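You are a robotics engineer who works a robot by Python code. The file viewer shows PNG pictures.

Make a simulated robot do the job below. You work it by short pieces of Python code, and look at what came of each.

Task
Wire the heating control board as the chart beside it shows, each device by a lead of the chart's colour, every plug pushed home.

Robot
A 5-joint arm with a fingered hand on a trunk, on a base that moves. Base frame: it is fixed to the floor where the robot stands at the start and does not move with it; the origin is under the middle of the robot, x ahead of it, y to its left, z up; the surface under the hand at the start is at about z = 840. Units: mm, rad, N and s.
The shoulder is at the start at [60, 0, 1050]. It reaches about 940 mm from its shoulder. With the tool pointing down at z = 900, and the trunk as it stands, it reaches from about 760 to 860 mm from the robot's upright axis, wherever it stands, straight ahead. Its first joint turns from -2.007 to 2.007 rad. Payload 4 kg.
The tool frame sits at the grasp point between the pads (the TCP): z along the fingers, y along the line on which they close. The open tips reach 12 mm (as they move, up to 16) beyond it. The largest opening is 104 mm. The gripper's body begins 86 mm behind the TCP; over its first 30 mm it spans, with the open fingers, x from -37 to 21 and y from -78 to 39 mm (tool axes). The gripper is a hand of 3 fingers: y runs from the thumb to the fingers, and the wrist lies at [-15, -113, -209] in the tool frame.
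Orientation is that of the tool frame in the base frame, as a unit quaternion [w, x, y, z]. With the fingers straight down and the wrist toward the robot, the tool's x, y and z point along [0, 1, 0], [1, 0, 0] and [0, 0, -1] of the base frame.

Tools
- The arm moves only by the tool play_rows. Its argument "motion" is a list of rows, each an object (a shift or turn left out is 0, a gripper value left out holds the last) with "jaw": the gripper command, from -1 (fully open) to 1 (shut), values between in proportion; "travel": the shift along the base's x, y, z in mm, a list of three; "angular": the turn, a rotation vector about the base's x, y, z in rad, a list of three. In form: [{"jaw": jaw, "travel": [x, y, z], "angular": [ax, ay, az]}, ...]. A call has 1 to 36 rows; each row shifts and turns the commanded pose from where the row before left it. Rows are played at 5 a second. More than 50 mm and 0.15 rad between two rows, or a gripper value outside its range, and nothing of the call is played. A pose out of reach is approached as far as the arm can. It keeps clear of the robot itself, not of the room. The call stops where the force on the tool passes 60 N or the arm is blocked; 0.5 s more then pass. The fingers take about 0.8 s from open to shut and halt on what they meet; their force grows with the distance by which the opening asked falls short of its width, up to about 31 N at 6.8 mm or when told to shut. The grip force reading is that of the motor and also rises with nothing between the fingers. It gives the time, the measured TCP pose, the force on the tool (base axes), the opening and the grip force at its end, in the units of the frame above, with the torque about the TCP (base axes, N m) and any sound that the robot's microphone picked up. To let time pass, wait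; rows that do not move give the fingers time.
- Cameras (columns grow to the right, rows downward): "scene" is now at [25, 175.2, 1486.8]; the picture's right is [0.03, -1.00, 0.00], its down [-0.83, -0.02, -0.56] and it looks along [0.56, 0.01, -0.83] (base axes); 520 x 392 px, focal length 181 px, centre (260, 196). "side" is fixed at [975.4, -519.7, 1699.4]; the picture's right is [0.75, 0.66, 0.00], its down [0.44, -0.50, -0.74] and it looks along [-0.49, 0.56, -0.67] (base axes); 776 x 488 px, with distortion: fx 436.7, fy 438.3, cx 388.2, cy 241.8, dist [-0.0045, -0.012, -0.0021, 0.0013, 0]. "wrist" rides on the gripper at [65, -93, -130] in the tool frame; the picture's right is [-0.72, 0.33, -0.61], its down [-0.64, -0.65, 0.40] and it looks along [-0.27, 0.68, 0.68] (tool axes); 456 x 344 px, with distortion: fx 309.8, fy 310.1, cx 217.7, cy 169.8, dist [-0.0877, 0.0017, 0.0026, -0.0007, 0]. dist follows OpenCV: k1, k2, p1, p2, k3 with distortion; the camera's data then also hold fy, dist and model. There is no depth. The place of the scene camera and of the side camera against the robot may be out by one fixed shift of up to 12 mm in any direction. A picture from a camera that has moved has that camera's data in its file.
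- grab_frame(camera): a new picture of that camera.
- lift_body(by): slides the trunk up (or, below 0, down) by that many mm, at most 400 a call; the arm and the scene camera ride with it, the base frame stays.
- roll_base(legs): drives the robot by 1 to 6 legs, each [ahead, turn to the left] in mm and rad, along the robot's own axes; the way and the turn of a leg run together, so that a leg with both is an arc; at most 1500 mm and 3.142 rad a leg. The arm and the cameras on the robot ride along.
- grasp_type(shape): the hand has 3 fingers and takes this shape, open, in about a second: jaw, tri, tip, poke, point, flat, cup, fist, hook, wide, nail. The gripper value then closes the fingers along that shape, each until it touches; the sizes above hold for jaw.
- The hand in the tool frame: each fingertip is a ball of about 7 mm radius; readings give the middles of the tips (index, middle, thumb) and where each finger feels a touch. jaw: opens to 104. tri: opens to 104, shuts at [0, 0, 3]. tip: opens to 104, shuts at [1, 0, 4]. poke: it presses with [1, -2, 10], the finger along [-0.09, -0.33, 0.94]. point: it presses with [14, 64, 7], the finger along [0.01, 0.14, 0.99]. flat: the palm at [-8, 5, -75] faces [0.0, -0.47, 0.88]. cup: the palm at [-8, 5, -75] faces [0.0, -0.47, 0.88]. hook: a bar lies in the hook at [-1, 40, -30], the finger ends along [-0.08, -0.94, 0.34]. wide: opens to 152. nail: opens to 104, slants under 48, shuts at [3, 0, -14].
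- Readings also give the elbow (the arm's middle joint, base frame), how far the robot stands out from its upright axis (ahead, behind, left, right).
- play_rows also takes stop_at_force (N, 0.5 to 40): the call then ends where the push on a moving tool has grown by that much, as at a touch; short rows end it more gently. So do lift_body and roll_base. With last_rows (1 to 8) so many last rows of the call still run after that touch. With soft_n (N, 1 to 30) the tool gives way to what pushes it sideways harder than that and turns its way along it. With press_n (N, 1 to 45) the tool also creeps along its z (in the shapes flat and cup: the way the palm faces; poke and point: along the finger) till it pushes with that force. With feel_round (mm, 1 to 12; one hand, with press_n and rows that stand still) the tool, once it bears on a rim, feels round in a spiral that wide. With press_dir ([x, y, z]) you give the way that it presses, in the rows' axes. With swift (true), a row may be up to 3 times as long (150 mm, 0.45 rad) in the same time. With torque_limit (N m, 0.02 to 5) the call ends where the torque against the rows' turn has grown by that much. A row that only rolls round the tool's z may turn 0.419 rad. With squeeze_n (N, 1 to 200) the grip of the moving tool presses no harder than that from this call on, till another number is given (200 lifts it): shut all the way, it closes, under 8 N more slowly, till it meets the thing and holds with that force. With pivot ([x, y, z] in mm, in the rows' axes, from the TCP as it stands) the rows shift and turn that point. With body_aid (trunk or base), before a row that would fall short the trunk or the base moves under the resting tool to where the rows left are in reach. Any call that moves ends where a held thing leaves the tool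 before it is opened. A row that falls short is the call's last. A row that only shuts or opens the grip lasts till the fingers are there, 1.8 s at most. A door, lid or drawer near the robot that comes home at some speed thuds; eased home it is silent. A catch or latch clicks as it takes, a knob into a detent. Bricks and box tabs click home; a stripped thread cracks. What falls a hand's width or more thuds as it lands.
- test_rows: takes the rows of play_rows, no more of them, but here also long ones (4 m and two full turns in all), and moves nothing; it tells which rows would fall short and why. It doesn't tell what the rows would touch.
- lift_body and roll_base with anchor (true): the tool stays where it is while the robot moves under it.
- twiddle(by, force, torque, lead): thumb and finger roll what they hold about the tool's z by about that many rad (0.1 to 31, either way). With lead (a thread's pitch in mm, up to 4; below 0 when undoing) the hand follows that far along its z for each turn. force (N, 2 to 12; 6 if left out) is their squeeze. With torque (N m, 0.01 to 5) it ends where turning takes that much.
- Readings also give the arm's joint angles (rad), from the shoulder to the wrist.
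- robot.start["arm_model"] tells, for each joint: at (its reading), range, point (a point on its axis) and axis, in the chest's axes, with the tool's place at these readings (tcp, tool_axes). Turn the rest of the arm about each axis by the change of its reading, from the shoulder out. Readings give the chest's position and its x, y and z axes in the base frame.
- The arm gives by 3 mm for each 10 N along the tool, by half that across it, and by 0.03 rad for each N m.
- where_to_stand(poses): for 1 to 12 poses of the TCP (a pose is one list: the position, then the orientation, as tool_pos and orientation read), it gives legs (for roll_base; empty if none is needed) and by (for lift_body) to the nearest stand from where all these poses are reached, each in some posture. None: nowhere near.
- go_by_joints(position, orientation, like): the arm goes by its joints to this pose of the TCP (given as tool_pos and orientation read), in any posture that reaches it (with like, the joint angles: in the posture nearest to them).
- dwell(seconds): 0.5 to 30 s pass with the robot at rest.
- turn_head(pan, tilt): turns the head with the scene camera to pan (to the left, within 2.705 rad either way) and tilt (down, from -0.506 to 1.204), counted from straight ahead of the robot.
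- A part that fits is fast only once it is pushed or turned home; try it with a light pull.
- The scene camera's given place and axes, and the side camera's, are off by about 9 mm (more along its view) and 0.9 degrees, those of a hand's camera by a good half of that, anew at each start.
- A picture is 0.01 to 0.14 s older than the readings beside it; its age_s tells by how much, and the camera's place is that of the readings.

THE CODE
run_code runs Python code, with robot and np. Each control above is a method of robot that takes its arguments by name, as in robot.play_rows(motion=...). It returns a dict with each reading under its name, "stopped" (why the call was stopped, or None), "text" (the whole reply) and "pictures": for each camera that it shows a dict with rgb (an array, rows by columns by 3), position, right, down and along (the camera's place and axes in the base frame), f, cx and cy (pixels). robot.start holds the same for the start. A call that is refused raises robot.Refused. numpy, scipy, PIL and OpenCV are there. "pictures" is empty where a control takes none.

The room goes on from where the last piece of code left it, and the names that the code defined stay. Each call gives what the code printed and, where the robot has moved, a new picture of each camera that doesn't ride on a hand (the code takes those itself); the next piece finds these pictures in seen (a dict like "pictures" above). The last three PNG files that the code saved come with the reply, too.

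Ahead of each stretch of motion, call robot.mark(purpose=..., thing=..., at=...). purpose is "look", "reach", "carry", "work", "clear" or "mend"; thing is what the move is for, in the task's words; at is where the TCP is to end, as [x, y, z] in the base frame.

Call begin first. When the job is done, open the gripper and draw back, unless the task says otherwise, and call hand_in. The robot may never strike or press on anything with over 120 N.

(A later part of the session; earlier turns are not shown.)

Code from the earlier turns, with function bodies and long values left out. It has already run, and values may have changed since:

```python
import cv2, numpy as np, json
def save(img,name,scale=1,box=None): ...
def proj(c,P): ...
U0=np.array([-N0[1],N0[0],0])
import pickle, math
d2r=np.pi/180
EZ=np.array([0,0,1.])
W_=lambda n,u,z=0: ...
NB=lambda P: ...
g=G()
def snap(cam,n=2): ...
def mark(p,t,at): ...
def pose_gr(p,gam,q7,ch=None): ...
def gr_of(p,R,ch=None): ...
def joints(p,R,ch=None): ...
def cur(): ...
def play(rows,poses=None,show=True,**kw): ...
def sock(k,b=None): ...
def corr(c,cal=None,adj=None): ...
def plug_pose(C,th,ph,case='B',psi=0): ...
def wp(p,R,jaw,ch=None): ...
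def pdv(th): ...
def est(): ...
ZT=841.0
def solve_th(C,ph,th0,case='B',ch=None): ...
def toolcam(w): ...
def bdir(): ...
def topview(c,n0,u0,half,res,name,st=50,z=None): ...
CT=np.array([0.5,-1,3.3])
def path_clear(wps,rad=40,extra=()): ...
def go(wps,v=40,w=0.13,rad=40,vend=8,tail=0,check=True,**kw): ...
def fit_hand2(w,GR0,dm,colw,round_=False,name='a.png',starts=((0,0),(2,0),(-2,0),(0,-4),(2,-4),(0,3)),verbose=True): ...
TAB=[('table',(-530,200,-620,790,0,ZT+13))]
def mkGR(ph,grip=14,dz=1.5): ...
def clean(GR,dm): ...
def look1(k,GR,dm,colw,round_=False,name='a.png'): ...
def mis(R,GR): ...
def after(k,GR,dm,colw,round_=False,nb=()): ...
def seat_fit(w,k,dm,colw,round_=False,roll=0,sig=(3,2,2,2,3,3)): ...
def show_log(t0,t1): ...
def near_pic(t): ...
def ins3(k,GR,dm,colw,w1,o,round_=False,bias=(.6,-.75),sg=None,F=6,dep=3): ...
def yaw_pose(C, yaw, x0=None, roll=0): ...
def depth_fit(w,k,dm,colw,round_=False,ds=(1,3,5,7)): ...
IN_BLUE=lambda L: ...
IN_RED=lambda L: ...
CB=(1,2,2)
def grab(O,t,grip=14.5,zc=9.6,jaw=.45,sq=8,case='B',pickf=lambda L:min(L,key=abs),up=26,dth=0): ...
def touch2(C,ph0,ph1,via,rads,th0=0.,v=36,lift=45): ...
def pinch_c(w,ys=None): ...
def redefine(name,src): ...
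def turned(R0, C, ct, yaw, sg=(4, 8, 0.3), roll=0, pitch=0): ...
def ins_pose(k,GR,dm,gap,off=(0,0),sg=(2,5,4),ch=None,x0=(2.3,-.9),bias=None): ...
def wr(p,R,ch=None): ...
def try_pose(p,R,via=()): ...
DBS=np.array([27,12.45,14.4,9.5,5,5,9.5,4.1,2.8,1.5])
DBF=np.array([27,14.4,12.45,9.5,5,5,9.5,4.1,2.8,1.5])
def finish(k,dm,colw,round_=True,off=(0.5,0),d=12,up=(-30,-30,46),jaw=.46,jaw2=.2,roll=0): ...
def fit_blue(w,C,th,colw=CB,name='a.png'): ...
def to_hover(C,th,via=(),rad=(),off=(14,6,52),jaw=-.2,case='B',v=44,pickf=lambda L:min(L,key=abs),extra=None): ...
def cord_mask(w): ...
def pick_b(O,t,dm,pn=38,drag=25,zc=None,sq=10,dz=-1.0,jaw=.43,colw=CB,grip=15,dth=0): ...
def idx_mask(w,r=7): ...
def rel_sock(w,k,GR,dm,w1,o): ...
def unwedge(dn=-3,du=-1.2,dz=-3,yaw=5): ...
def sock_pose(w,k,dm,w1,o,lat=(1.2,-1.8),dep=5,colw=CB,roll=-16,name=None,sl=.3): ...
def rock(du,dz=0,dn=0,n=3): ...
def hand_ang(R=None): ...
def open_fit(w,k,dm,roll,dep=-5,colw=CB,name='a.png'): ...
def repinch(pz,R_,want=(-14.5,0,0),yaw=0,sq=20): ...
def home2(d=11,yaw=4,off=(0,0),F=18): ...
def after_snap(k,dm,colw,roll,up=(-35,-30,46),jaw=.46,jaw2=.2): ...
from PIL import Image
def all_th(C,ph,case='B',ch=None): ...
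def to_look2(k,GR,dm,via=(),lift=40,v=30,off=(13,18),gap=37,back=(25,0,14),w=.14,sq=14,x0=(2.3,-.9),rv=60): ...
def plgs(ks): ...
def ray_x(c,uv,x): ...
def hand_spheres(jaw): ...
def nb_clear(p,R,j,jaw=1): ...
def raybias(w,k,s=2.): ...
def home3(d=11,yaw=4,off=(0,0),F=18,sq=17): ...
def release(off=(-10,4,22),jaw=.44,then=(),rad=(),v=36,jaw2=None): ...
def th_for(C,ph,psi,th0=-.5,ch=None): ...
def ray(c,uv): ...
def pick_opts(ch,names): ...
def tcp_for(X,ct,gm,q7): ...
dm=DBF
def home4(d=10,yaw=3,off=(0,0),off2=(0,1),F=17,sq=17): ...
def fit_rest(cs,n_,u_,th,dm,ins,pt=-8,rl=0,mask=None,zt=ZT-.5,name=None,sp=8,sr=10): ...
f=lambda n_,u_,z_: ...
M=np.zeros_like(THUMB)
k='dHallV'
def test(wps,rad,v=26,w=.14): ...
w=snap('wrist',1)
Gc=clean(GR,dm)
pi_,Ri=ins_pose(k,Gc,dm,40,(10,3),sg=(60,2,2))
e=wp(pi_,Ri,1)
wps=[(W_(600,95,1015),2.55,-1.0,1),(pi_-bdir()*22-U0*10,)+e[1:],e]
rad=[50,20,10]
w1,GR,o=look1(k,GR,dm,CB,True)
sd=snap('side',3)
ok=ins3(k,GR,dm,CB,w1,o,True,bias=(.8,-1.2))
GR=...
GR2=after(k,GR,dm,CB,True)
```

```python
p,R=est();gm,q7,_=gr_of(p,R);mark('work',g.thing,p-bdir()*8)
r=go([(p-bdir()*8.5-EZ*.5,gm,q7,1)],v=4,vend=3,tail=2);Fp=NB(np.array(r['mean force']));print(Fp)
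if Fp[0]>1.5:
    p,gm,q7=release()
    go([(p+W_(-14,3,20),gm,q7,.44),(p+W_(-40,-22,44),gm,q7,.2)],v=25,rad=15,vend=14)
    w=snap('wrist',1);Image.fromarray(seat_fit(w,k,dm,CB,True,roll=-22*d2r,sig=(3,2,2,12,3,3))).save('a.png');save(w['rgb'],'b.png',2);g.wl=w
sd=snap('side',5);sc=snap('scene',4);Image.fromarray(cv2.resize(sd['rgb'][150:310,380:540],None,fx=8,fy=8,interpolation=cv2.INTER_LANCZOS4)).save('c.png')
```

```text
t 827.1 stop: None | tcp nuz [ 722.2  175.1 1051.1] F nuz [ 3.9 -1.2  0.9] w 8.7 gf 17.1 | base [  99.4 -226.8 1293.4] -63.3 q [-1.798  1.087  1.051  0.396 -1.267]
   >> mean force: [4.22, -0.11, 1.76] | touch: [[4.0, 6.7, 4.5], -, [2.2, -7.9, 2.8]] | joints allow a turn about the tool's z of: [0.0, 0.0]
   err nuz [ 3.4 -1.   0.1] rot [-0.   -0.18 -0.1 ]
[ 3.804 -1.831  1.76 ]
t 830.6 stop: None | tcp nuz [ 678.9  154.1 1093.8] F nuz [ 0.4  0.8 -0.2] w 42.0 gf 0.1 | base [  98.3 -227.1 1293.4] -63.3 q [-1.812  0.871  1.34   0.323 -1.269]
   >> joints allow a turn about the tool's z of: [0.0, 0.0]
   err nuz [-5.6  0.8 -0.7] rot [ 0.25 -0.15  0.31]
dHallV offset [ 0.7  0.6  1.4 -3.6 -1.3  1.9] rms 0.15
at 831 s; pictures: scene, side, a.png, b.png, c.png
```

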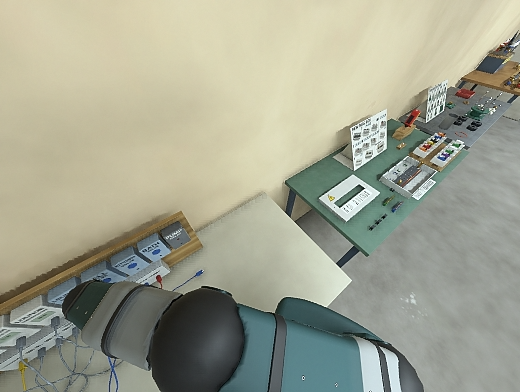

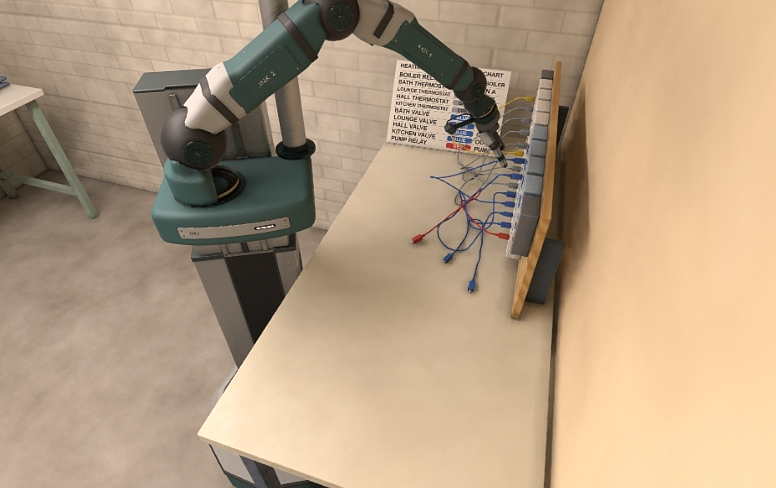

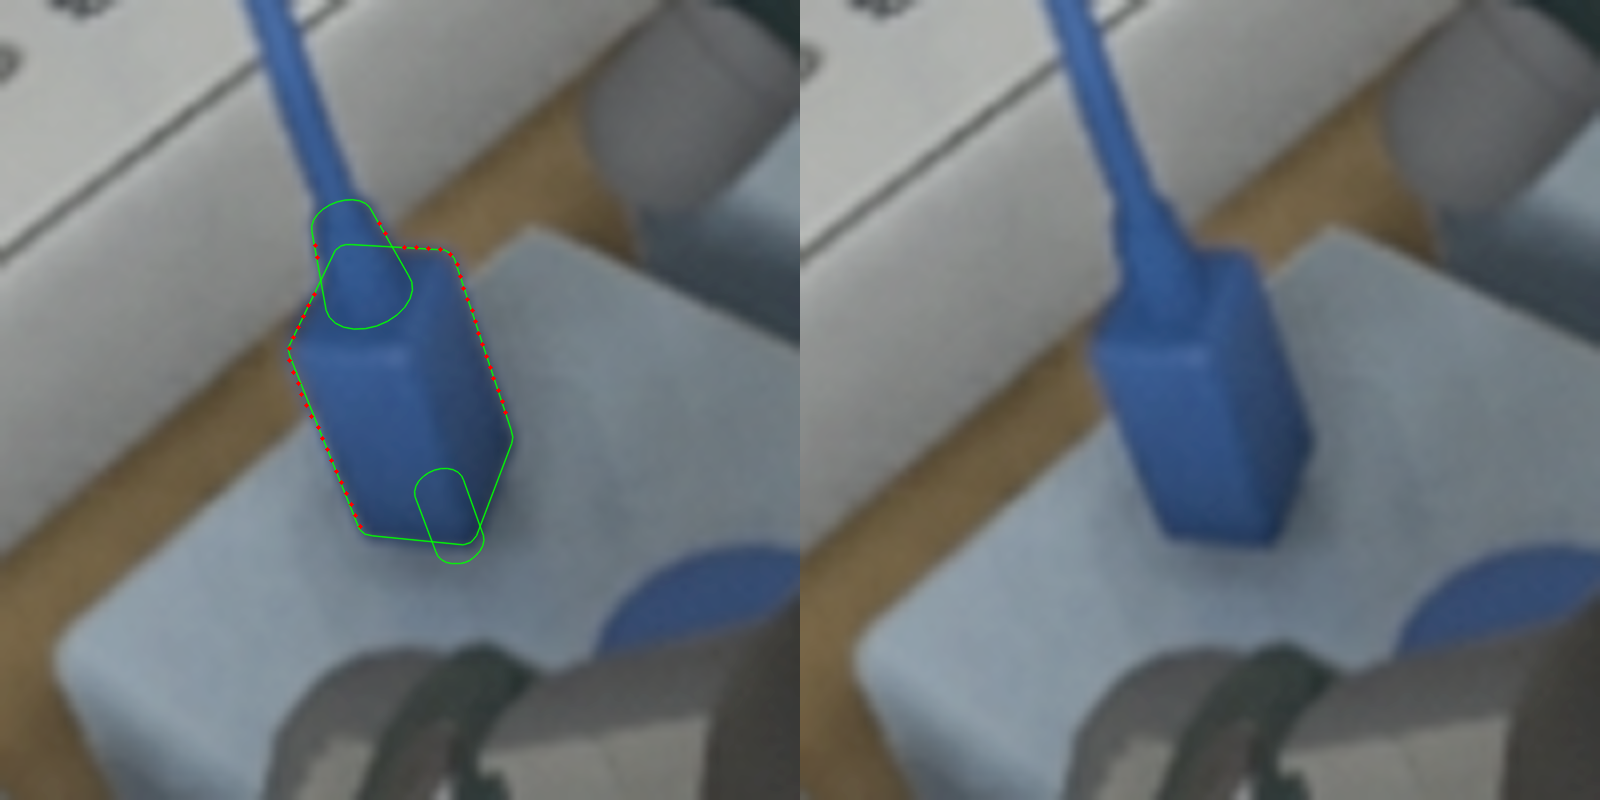

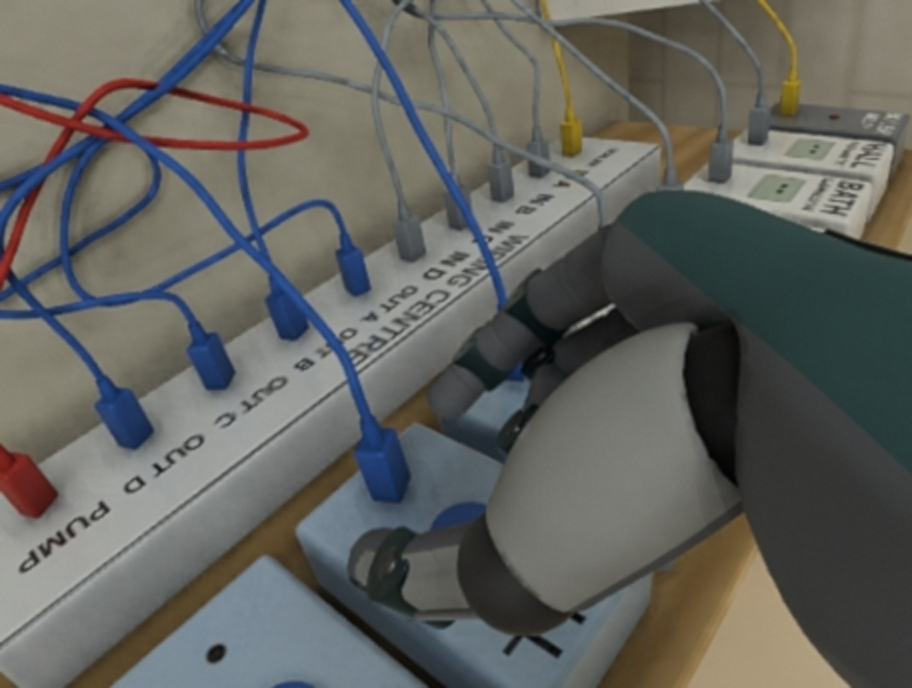

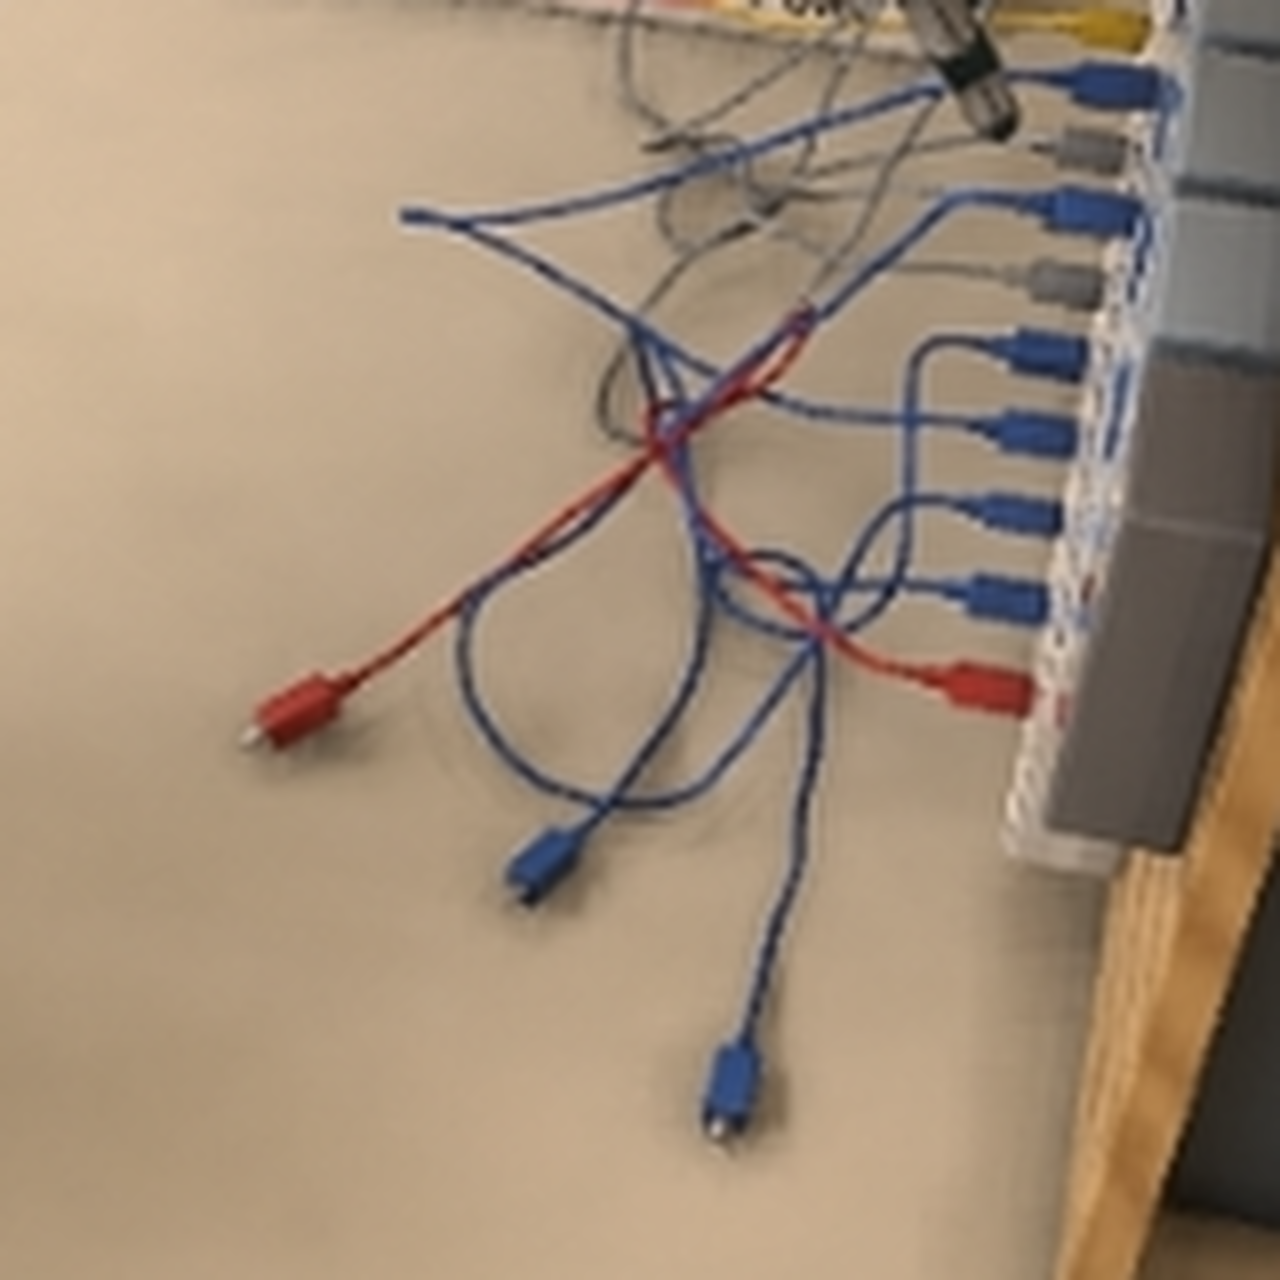

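```python
topview(sd,570,0,130,.25,'a.png',st=20,z=ZT+8)
cs=corr(sd);F_={}
for nm,(n_,u_,th),d_,ins in (('B2',(582,0,-115),DBF,IN_BLUE),('B2s',(582,0,-115),DBS,IN_BLUE),('C2',(668,-75,-100),DBS,IN_BLUE),('R1',(490,58,-140),DBF,IN_RED)):
    print(nm,end=' ');F_[nm]=fit_rest([cs],n_,u_,th,d_,ins,pt=-12 if nm!='C2' else 0,sp=10)
g.inside=IN_BLUE
Image.fromarray(np.vstack([cv2.resize(F_[x][2],(800,400)) for x in F_])).save('b.png')
```

```text
B2 front [576.6 -14.1 846.4] rear [587.2  10.3 851.2] th,pitch,roll,dz [-113.4  -10.2   -0.7   -0. ] rms 0.21 n 12
B2s front [577.6 -12.4 847.4] rear [588.5  11.7 852.8] th,pitch,roll,dz [-114.4  -11.6   -1.8   -0. ] rms 0.14 n 12
C2 front [665.  -88.2 848.1] rear [667.6 -61.4 848.4] th,pitch,roll,dz [-95.5  -0.8   5.    0. ] rms 0.22 n 13
R1 front [476.7  54.5 846.4] rear [496.2  71.6 854.1] th,pitch,roll,dz [-138.7  -16.4    2.8    0.1] rms 0.26 n 16
at 831 s; pictures: a.png, b.png
```

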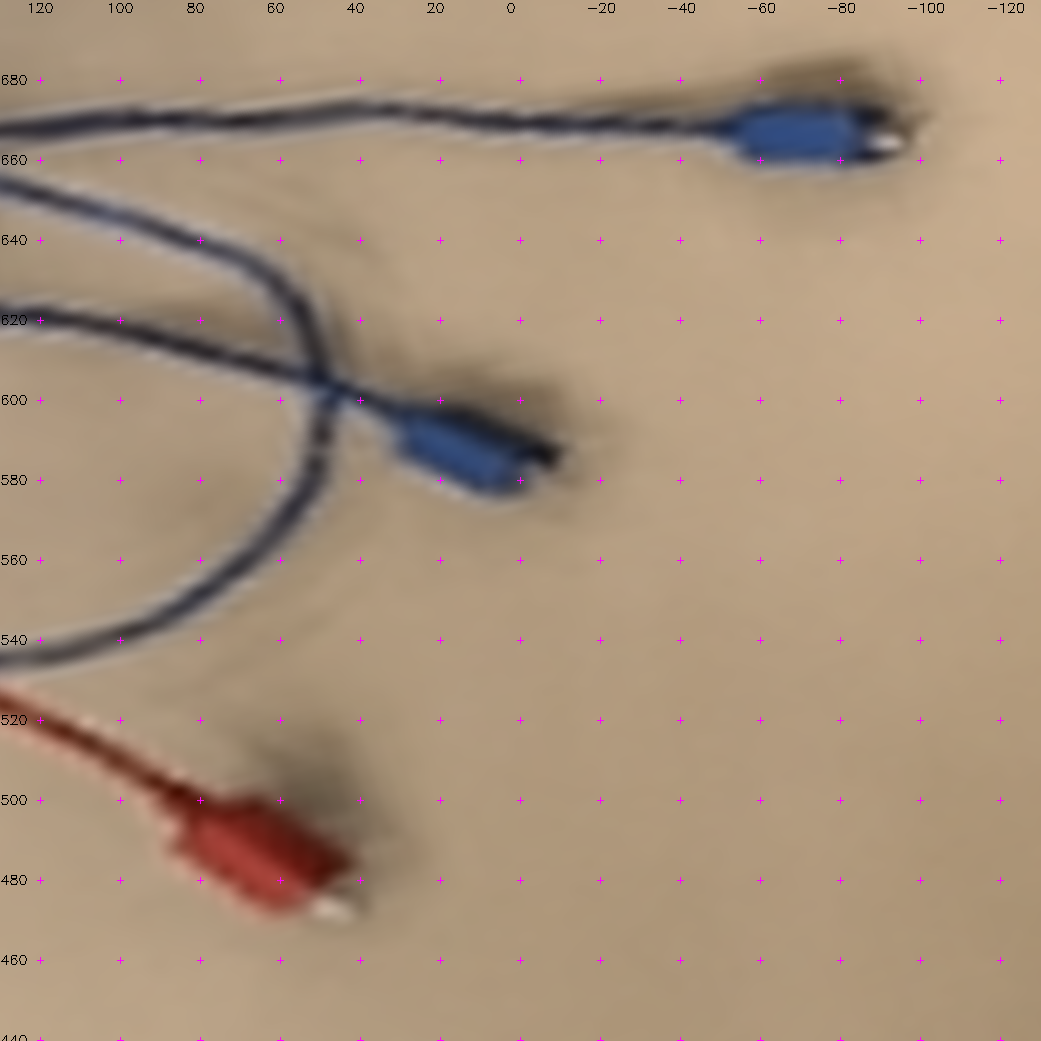

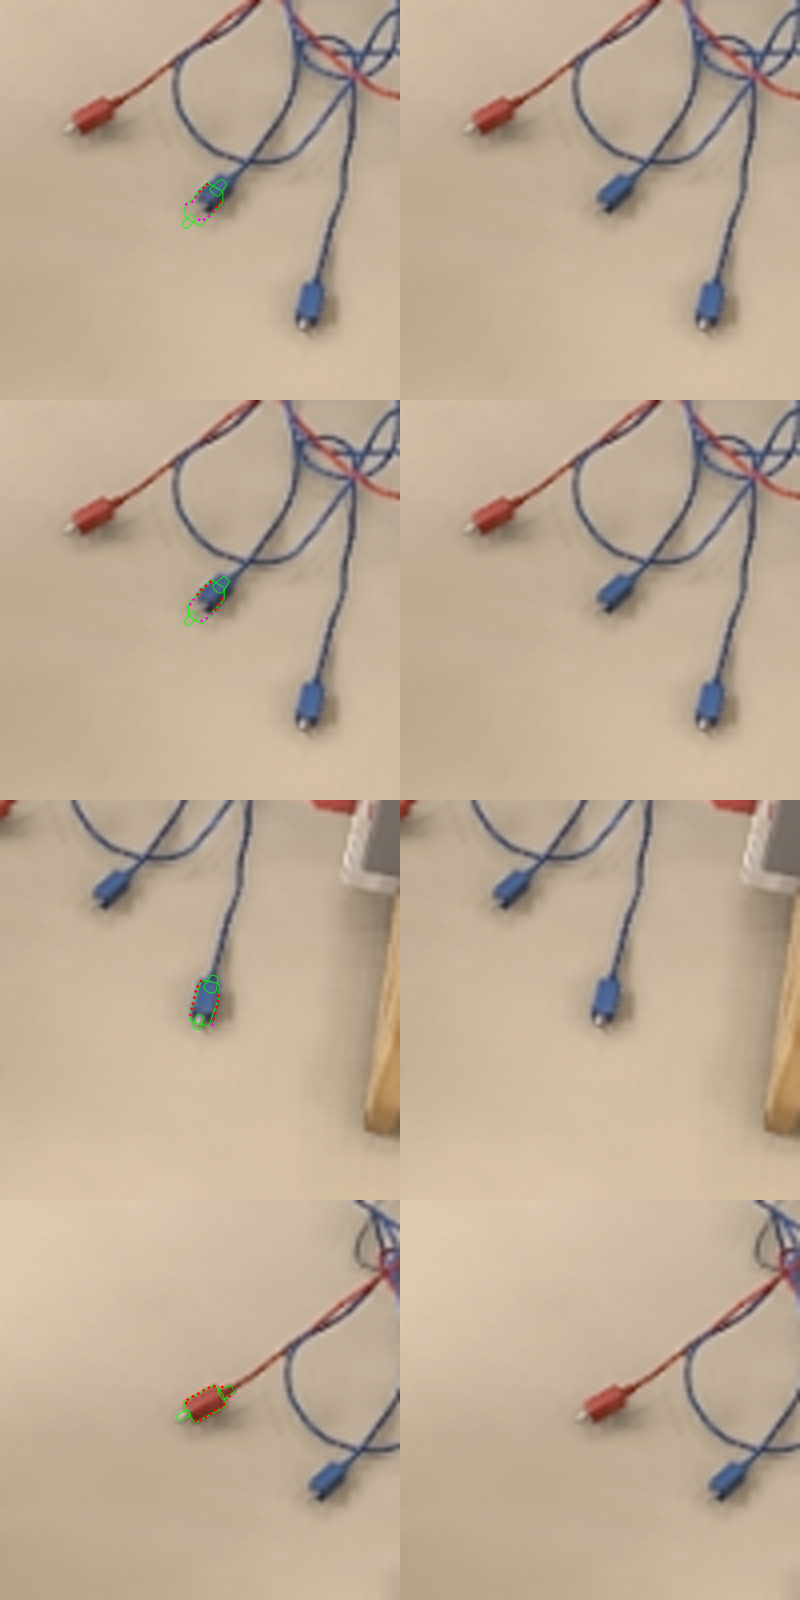

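```python
Cb=W_(587,10,ZT+9);ph=-38*d2r;th_=[x for x in all_th(Cb,ph) if x<0][0];pp,RR=plug_pose(Cb,th_,ph);print(th_/d2r,joints(pp,RR))
e=wp(pp-RR@np.array([16,6,48.]),RR,0.);Rr=pose_gr(*e[:3]);c=toolcam(w);print(NB(e[0]),proj(c,Rr.T@(Cb-e[0])).round())
p,R=est();gm,q7,_=gr_of(p,R)
wps=[(W_(630,35,1075),gm*.7+e[1]*.3,q7*.7+e[2]*.3,0),(e[0]+W_(8,-12,60),gm*.1+e[1]*.9,q7*.1+e[2]*.9,0),e];rad=[70,40,10];print(test(wps,rad,40),path_clear(wps,rad,TAB))
mark('reach',g.thing,Cb);go(wps,v=40,w=.145,rad=rad,vend=6)
w=snap('wrist',3);save(w['rgb'],'b.png',3);c=corr(w);sd=snap('side',3)
for d_ in (DBF,DBS): F_[d_[1]]=fit_rest([c],587,10,-112,d_,IN_BLUE,pt=-3,sp=8)
Image.fromarray(np.vstack([F_[d_[1]][2] for d_ in (DBF,DBS)])).save('a.png')
```

```text
-101.2197800623114 (array([-1.595,  1.256,  1.9  , -0.905,  0.914]), 464.5948770619459)
[573.42  -32.761 880.267] [[148. 232.]]
(19, 'every row is in reach', [[-1.54, 0.89, 2.15, -0.73, 0.5], [-1.54, 1.16, 2.06, -0.97, 0.86]]) (15.0, 'table', array([  0., -32.,   3.]))
t 834.8 stop: None | tcp nuz [571.6 -33.2 880.6] F nuz [ 0.1 -0.4 -0.1] w 49.9 gf 0.1 | base [  98.4 -227.1 1293.4] -63.3 q [-1.543  1.164  2.059 -0.976  0.864]
   >> joints allow a turn about the tool's z of: [0.0, 0.0]
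   err nuz [-1.9 -0.4  0.3] rot [ 0.33 -0.21 -0.04]
front [580.3   1.7 848. ] rear [591.8  26.1 847.6] th,pitch,roll,dz [-115.3    0.9   11.2   -0.1] rms 0.52 n 79
front [580.3   1.6 848.1] rear [591.7  26.  847.7] th,pitch,roll,dz [-115.1    0.7    0.5   -0. ] rms 0.13 n 76
at 835 s; pictures: scene, side, b.png, a.png
```

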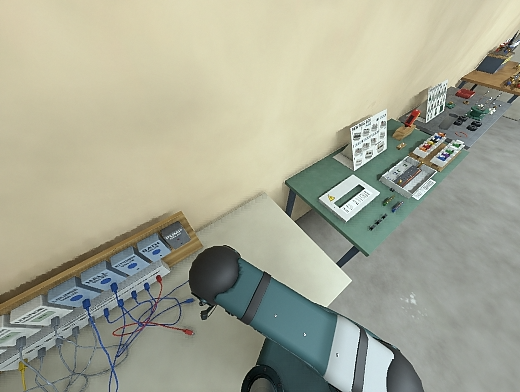

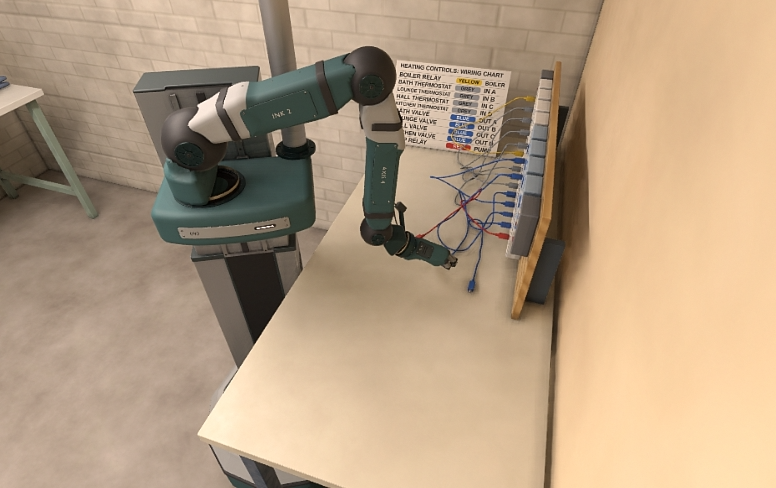

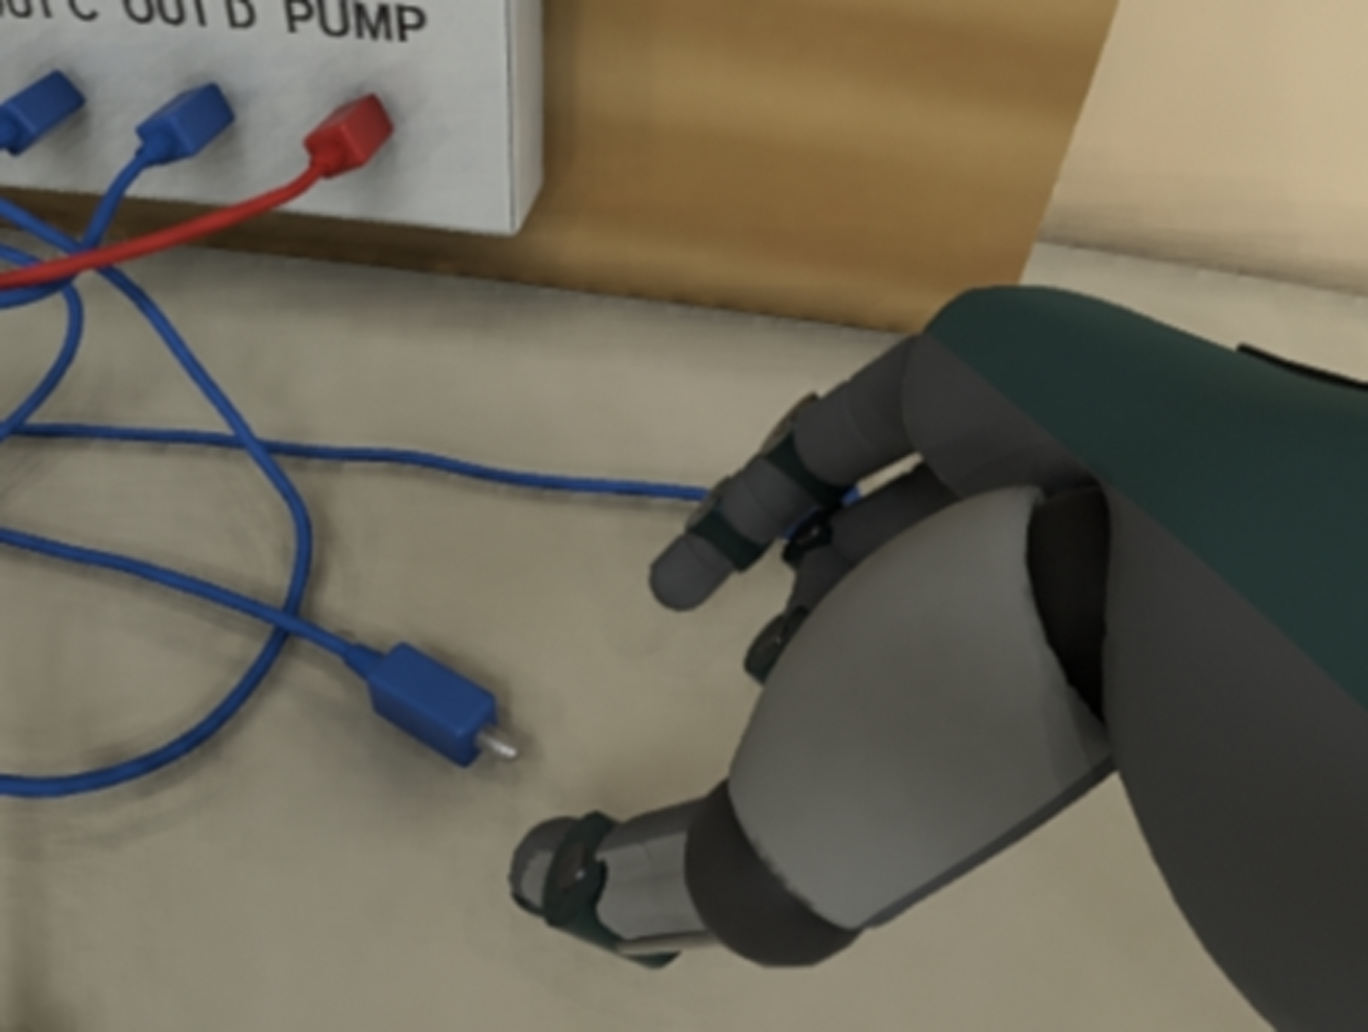

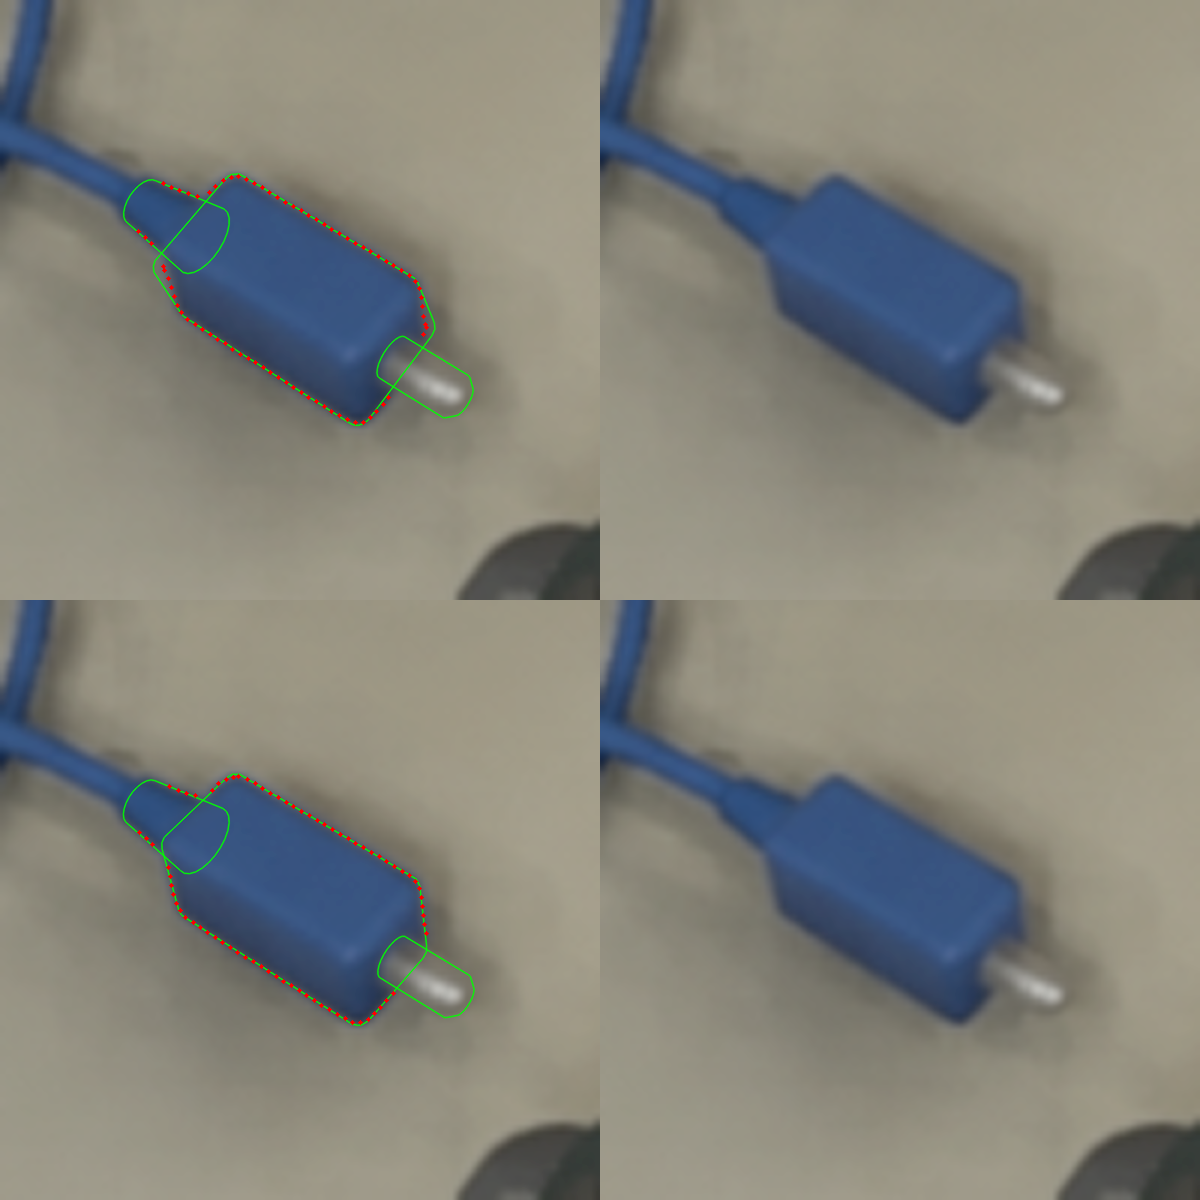

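```python
O,RA,_=F_[DBS[1]];dm=DBS;t=-115.1*d2r
C=O-15.5*pdv(t);C[2]=ZT+9.8;ph=-42*d2r;th_=[x for x in all_th(C,ph) if x<0][0];p1,R1=plug_pose(C,th_,ph);print(th_/d2r,NB(C))
mark('reach',g.thing,p1)
go([wp(p1-R1[:,2]*16+EZ*6,R1,.4),wp(p1,R1,.4)],v=16,rad=10,vend=2)
w=snap('wrist',1);p,R=cur();OA,RA,im=fit_rest([corr(w)],586,14,-115,dm,IN_BLUE,pt=0,sp=3,sr=3,mask=M);print('pinch in plug',(RA.T@(p+R@CT-OA)).round(1),g.r.get('touch'))
Image.fromarray(im).save('a.png')
```

```text
-103.10673585704002 [586.865  15.622 850.8  ]
t 836.3 stop: None | tcp nuz [586.7  13.4 852.1] F nuz [ 0.5  0.6 -0.2] w 32.2 gf 0.0 | base [  98.4 -227.1 1293.5] -63.3 q [-1.604  1.283  1.894 -0.969  0.983]
   >> joints allow a turn about the tool's z of: [0.0, 0.0]
   err nuz [-0.6  0.5 -0.8] rot [ 0.01  0.13 -0.1 ]
front [578.5   2.2 847.9] rear [589.9  26.7 847.7] th,pitch,roll,dz [-114.9    0.4    0.7   -0.1] rms 0.17 n 72
pinch in plug [-16.    1.2   2.2] None
at 836 s; pictures: scene, side, a.png
```

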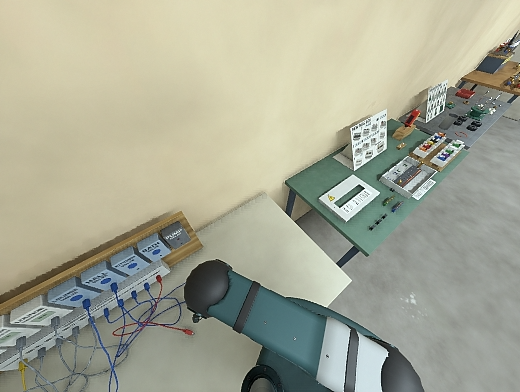

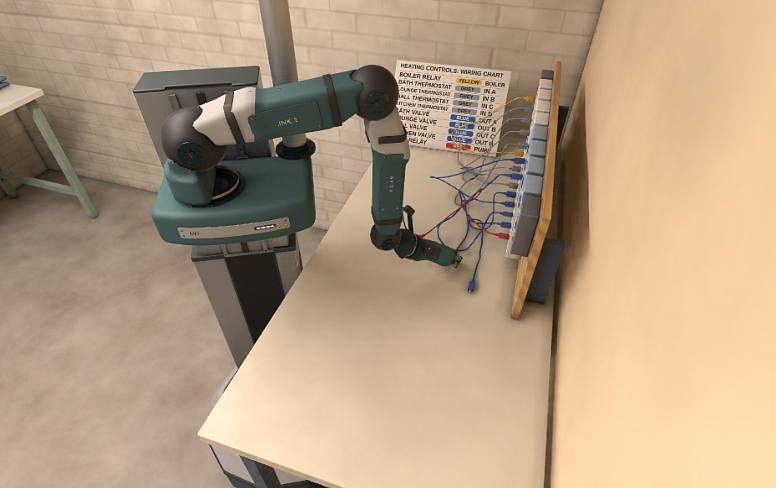

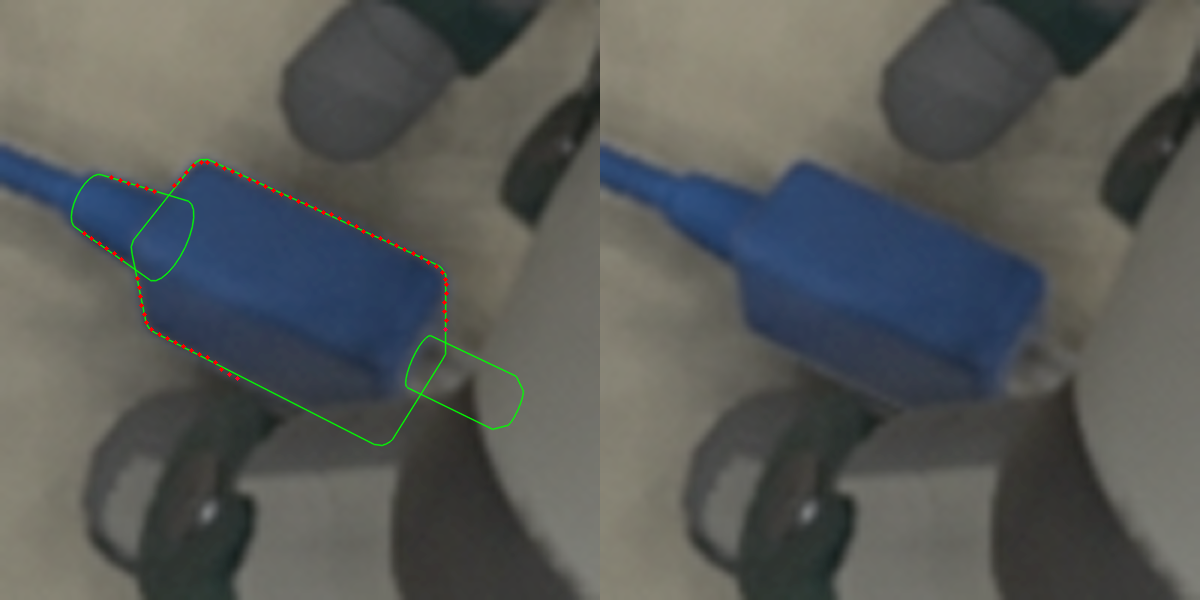

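```python
play([{'jaw':1}],squeeze_n=10)
w=snap('wrist',1);GR=fit_hand2(w,mkGR(ph,16,1.8),dm,CB,True,name='a.png',starts=((0,0),(0,3),(0,-4),(2,0)))
def pivot2(C,th,ph,D,ph2,z0,z1,n=8,w=.135):
    wps=[];t_=th
    for s in np.linspace(0,1,n+1)[1:]:
        ph_=ph+(ph2-ph)*s;Cs=C+D*s;Cs[2]=ZT+z0+(z1-z0)*s;t_=solve_th(Cs,ph_,t_);wps.append(wp(*plug_pose(Cs,t_,ph_),1))
    mark('carry',g.thing,wps[-1][0]);go(wps,v=22,w=w,vend=5);return t_
if abs(math.asin(GR[1][1,0]))<15*d2r and g.r['gripper_force']>6:
    pivot2(C,th_,ph,W_(18,-28,0),42*d2r,9.4,7.7)
    w=snap('wrist',1);GR=fit_hand2(w,mkGR(38*d2r,15.5,1),dm,CB,True,name='c.png',starts=((0,0),(0,4),(0,-4),(2,0),(0,-10)));print(g.r['fingertips']);save(w['rgb'],'b.png',2)
```

```text
t 838.0 stop: None | tcp nuz [586.7  13.6 851.7] F nuz [ 0.7  0.  -0.1] w 8.9 gf 4.1 | base [  98.3 -227.1 1293.4] -63.3 q [-1.604  1.283  1.892 -0.967  0.984]
   >> mean force: [-0.24, 0.03, 0.71] | touch: [[1.2, 4.8, 3.8], -, [0.4, -7.9, 2.5]] | joints allow a turn about the tool's z of: [0.0, 0.0]
pinch in plug [-16.7  -0.1   2.1] phi -40.5 yaw -3.7 roll 1.6 rms 0.12 n 57 scores [np.float64(0.92), np.float64(0.92), np.float64(0.92), np.float64(0.91)] tips [[-20.6, -3.3, -11.8], [-20.4, -3.4, -12.0], [-20.4, -3.5, -12.1]]
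at 838 s; pictures: scene, side, a.png
```

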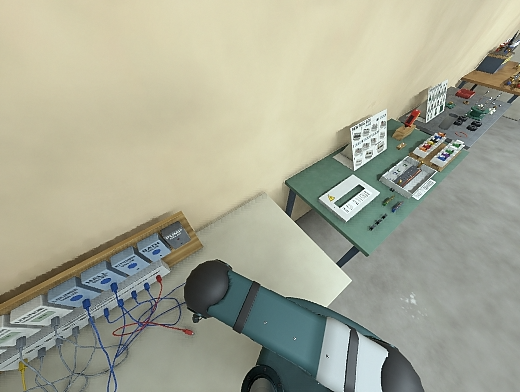

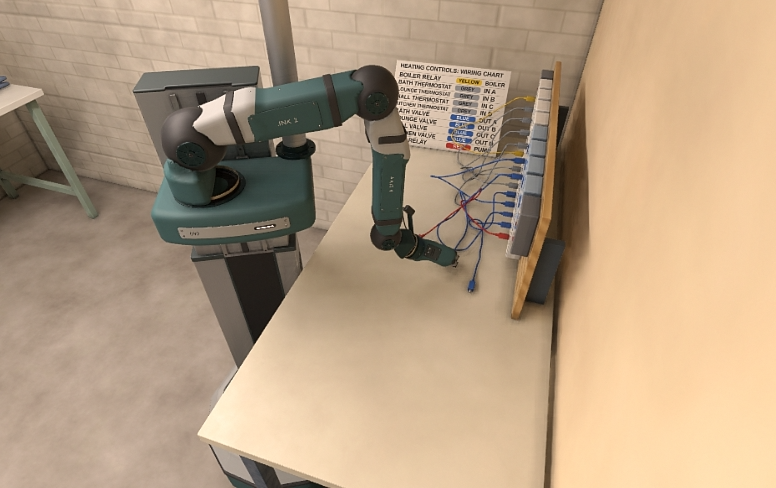

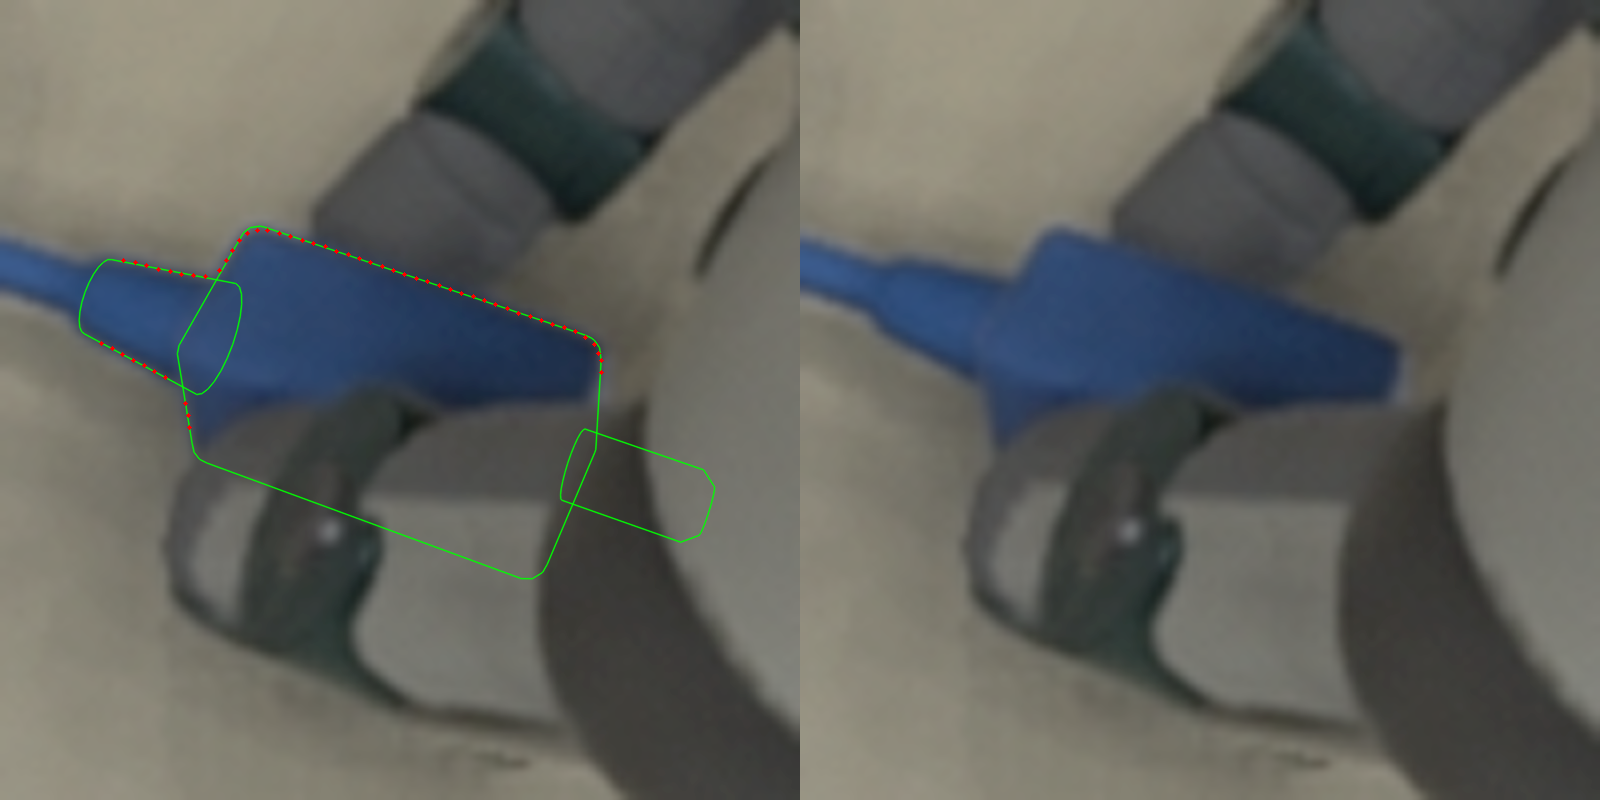

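```python
pivot2(C,th_,ph,W_(18,-28,0),42*d2r,9.6,7.8)
w=snap('wrist',1);GR=fit_hand2(w,mkGR(38*d2r,15.5,1),dm,CB,True,name='c.png',starts=((0,0),(0,4),(0,-4),(2,0),(0,-10)));print(g.r['fingertips']);save(w['rgb'],'b.png',2)
```

```text
t 841.8 stop: None | tcp nuz [602.7 -10.8 853.3] F nuz [0.8 1.2 2.7] w 8.5 gf 9.7 | base [  98.2 -227.  1293.5] -63.3 q [-1.66   1.225  1.888 -0.906 -0.984]
   >> touch: [[0.6, 5.0, 3.4], -, [0.1, -8.3, 2.3]] | joints allow a turn about the tool's z of: [0.0, 0.0]
   err nuz [-0.7  0.1  1.7] rot [-0.38  0.07  0.29]
pinch in plug [-15.4  -0.1   0.5] phi 35.7 yaw -2.1 roll -1.2 rms 0.35 n 44 scores [np.float64(0.5), np.float64(0.49), np.float64(0.49), np.float64(0.49), np.float64(0.49)] tips [[-19.3, -2.3, 18.1], [-19.0, -1.9, 18.4], [-18.8, -1.7, 18.5]]
[[0.9, 10.3, 4.2], [-7.6, -1.7, -58.1], [0.8, -13.3, 2.8]]
at 842 s; pictures: scene, side, c.png, b.png
```

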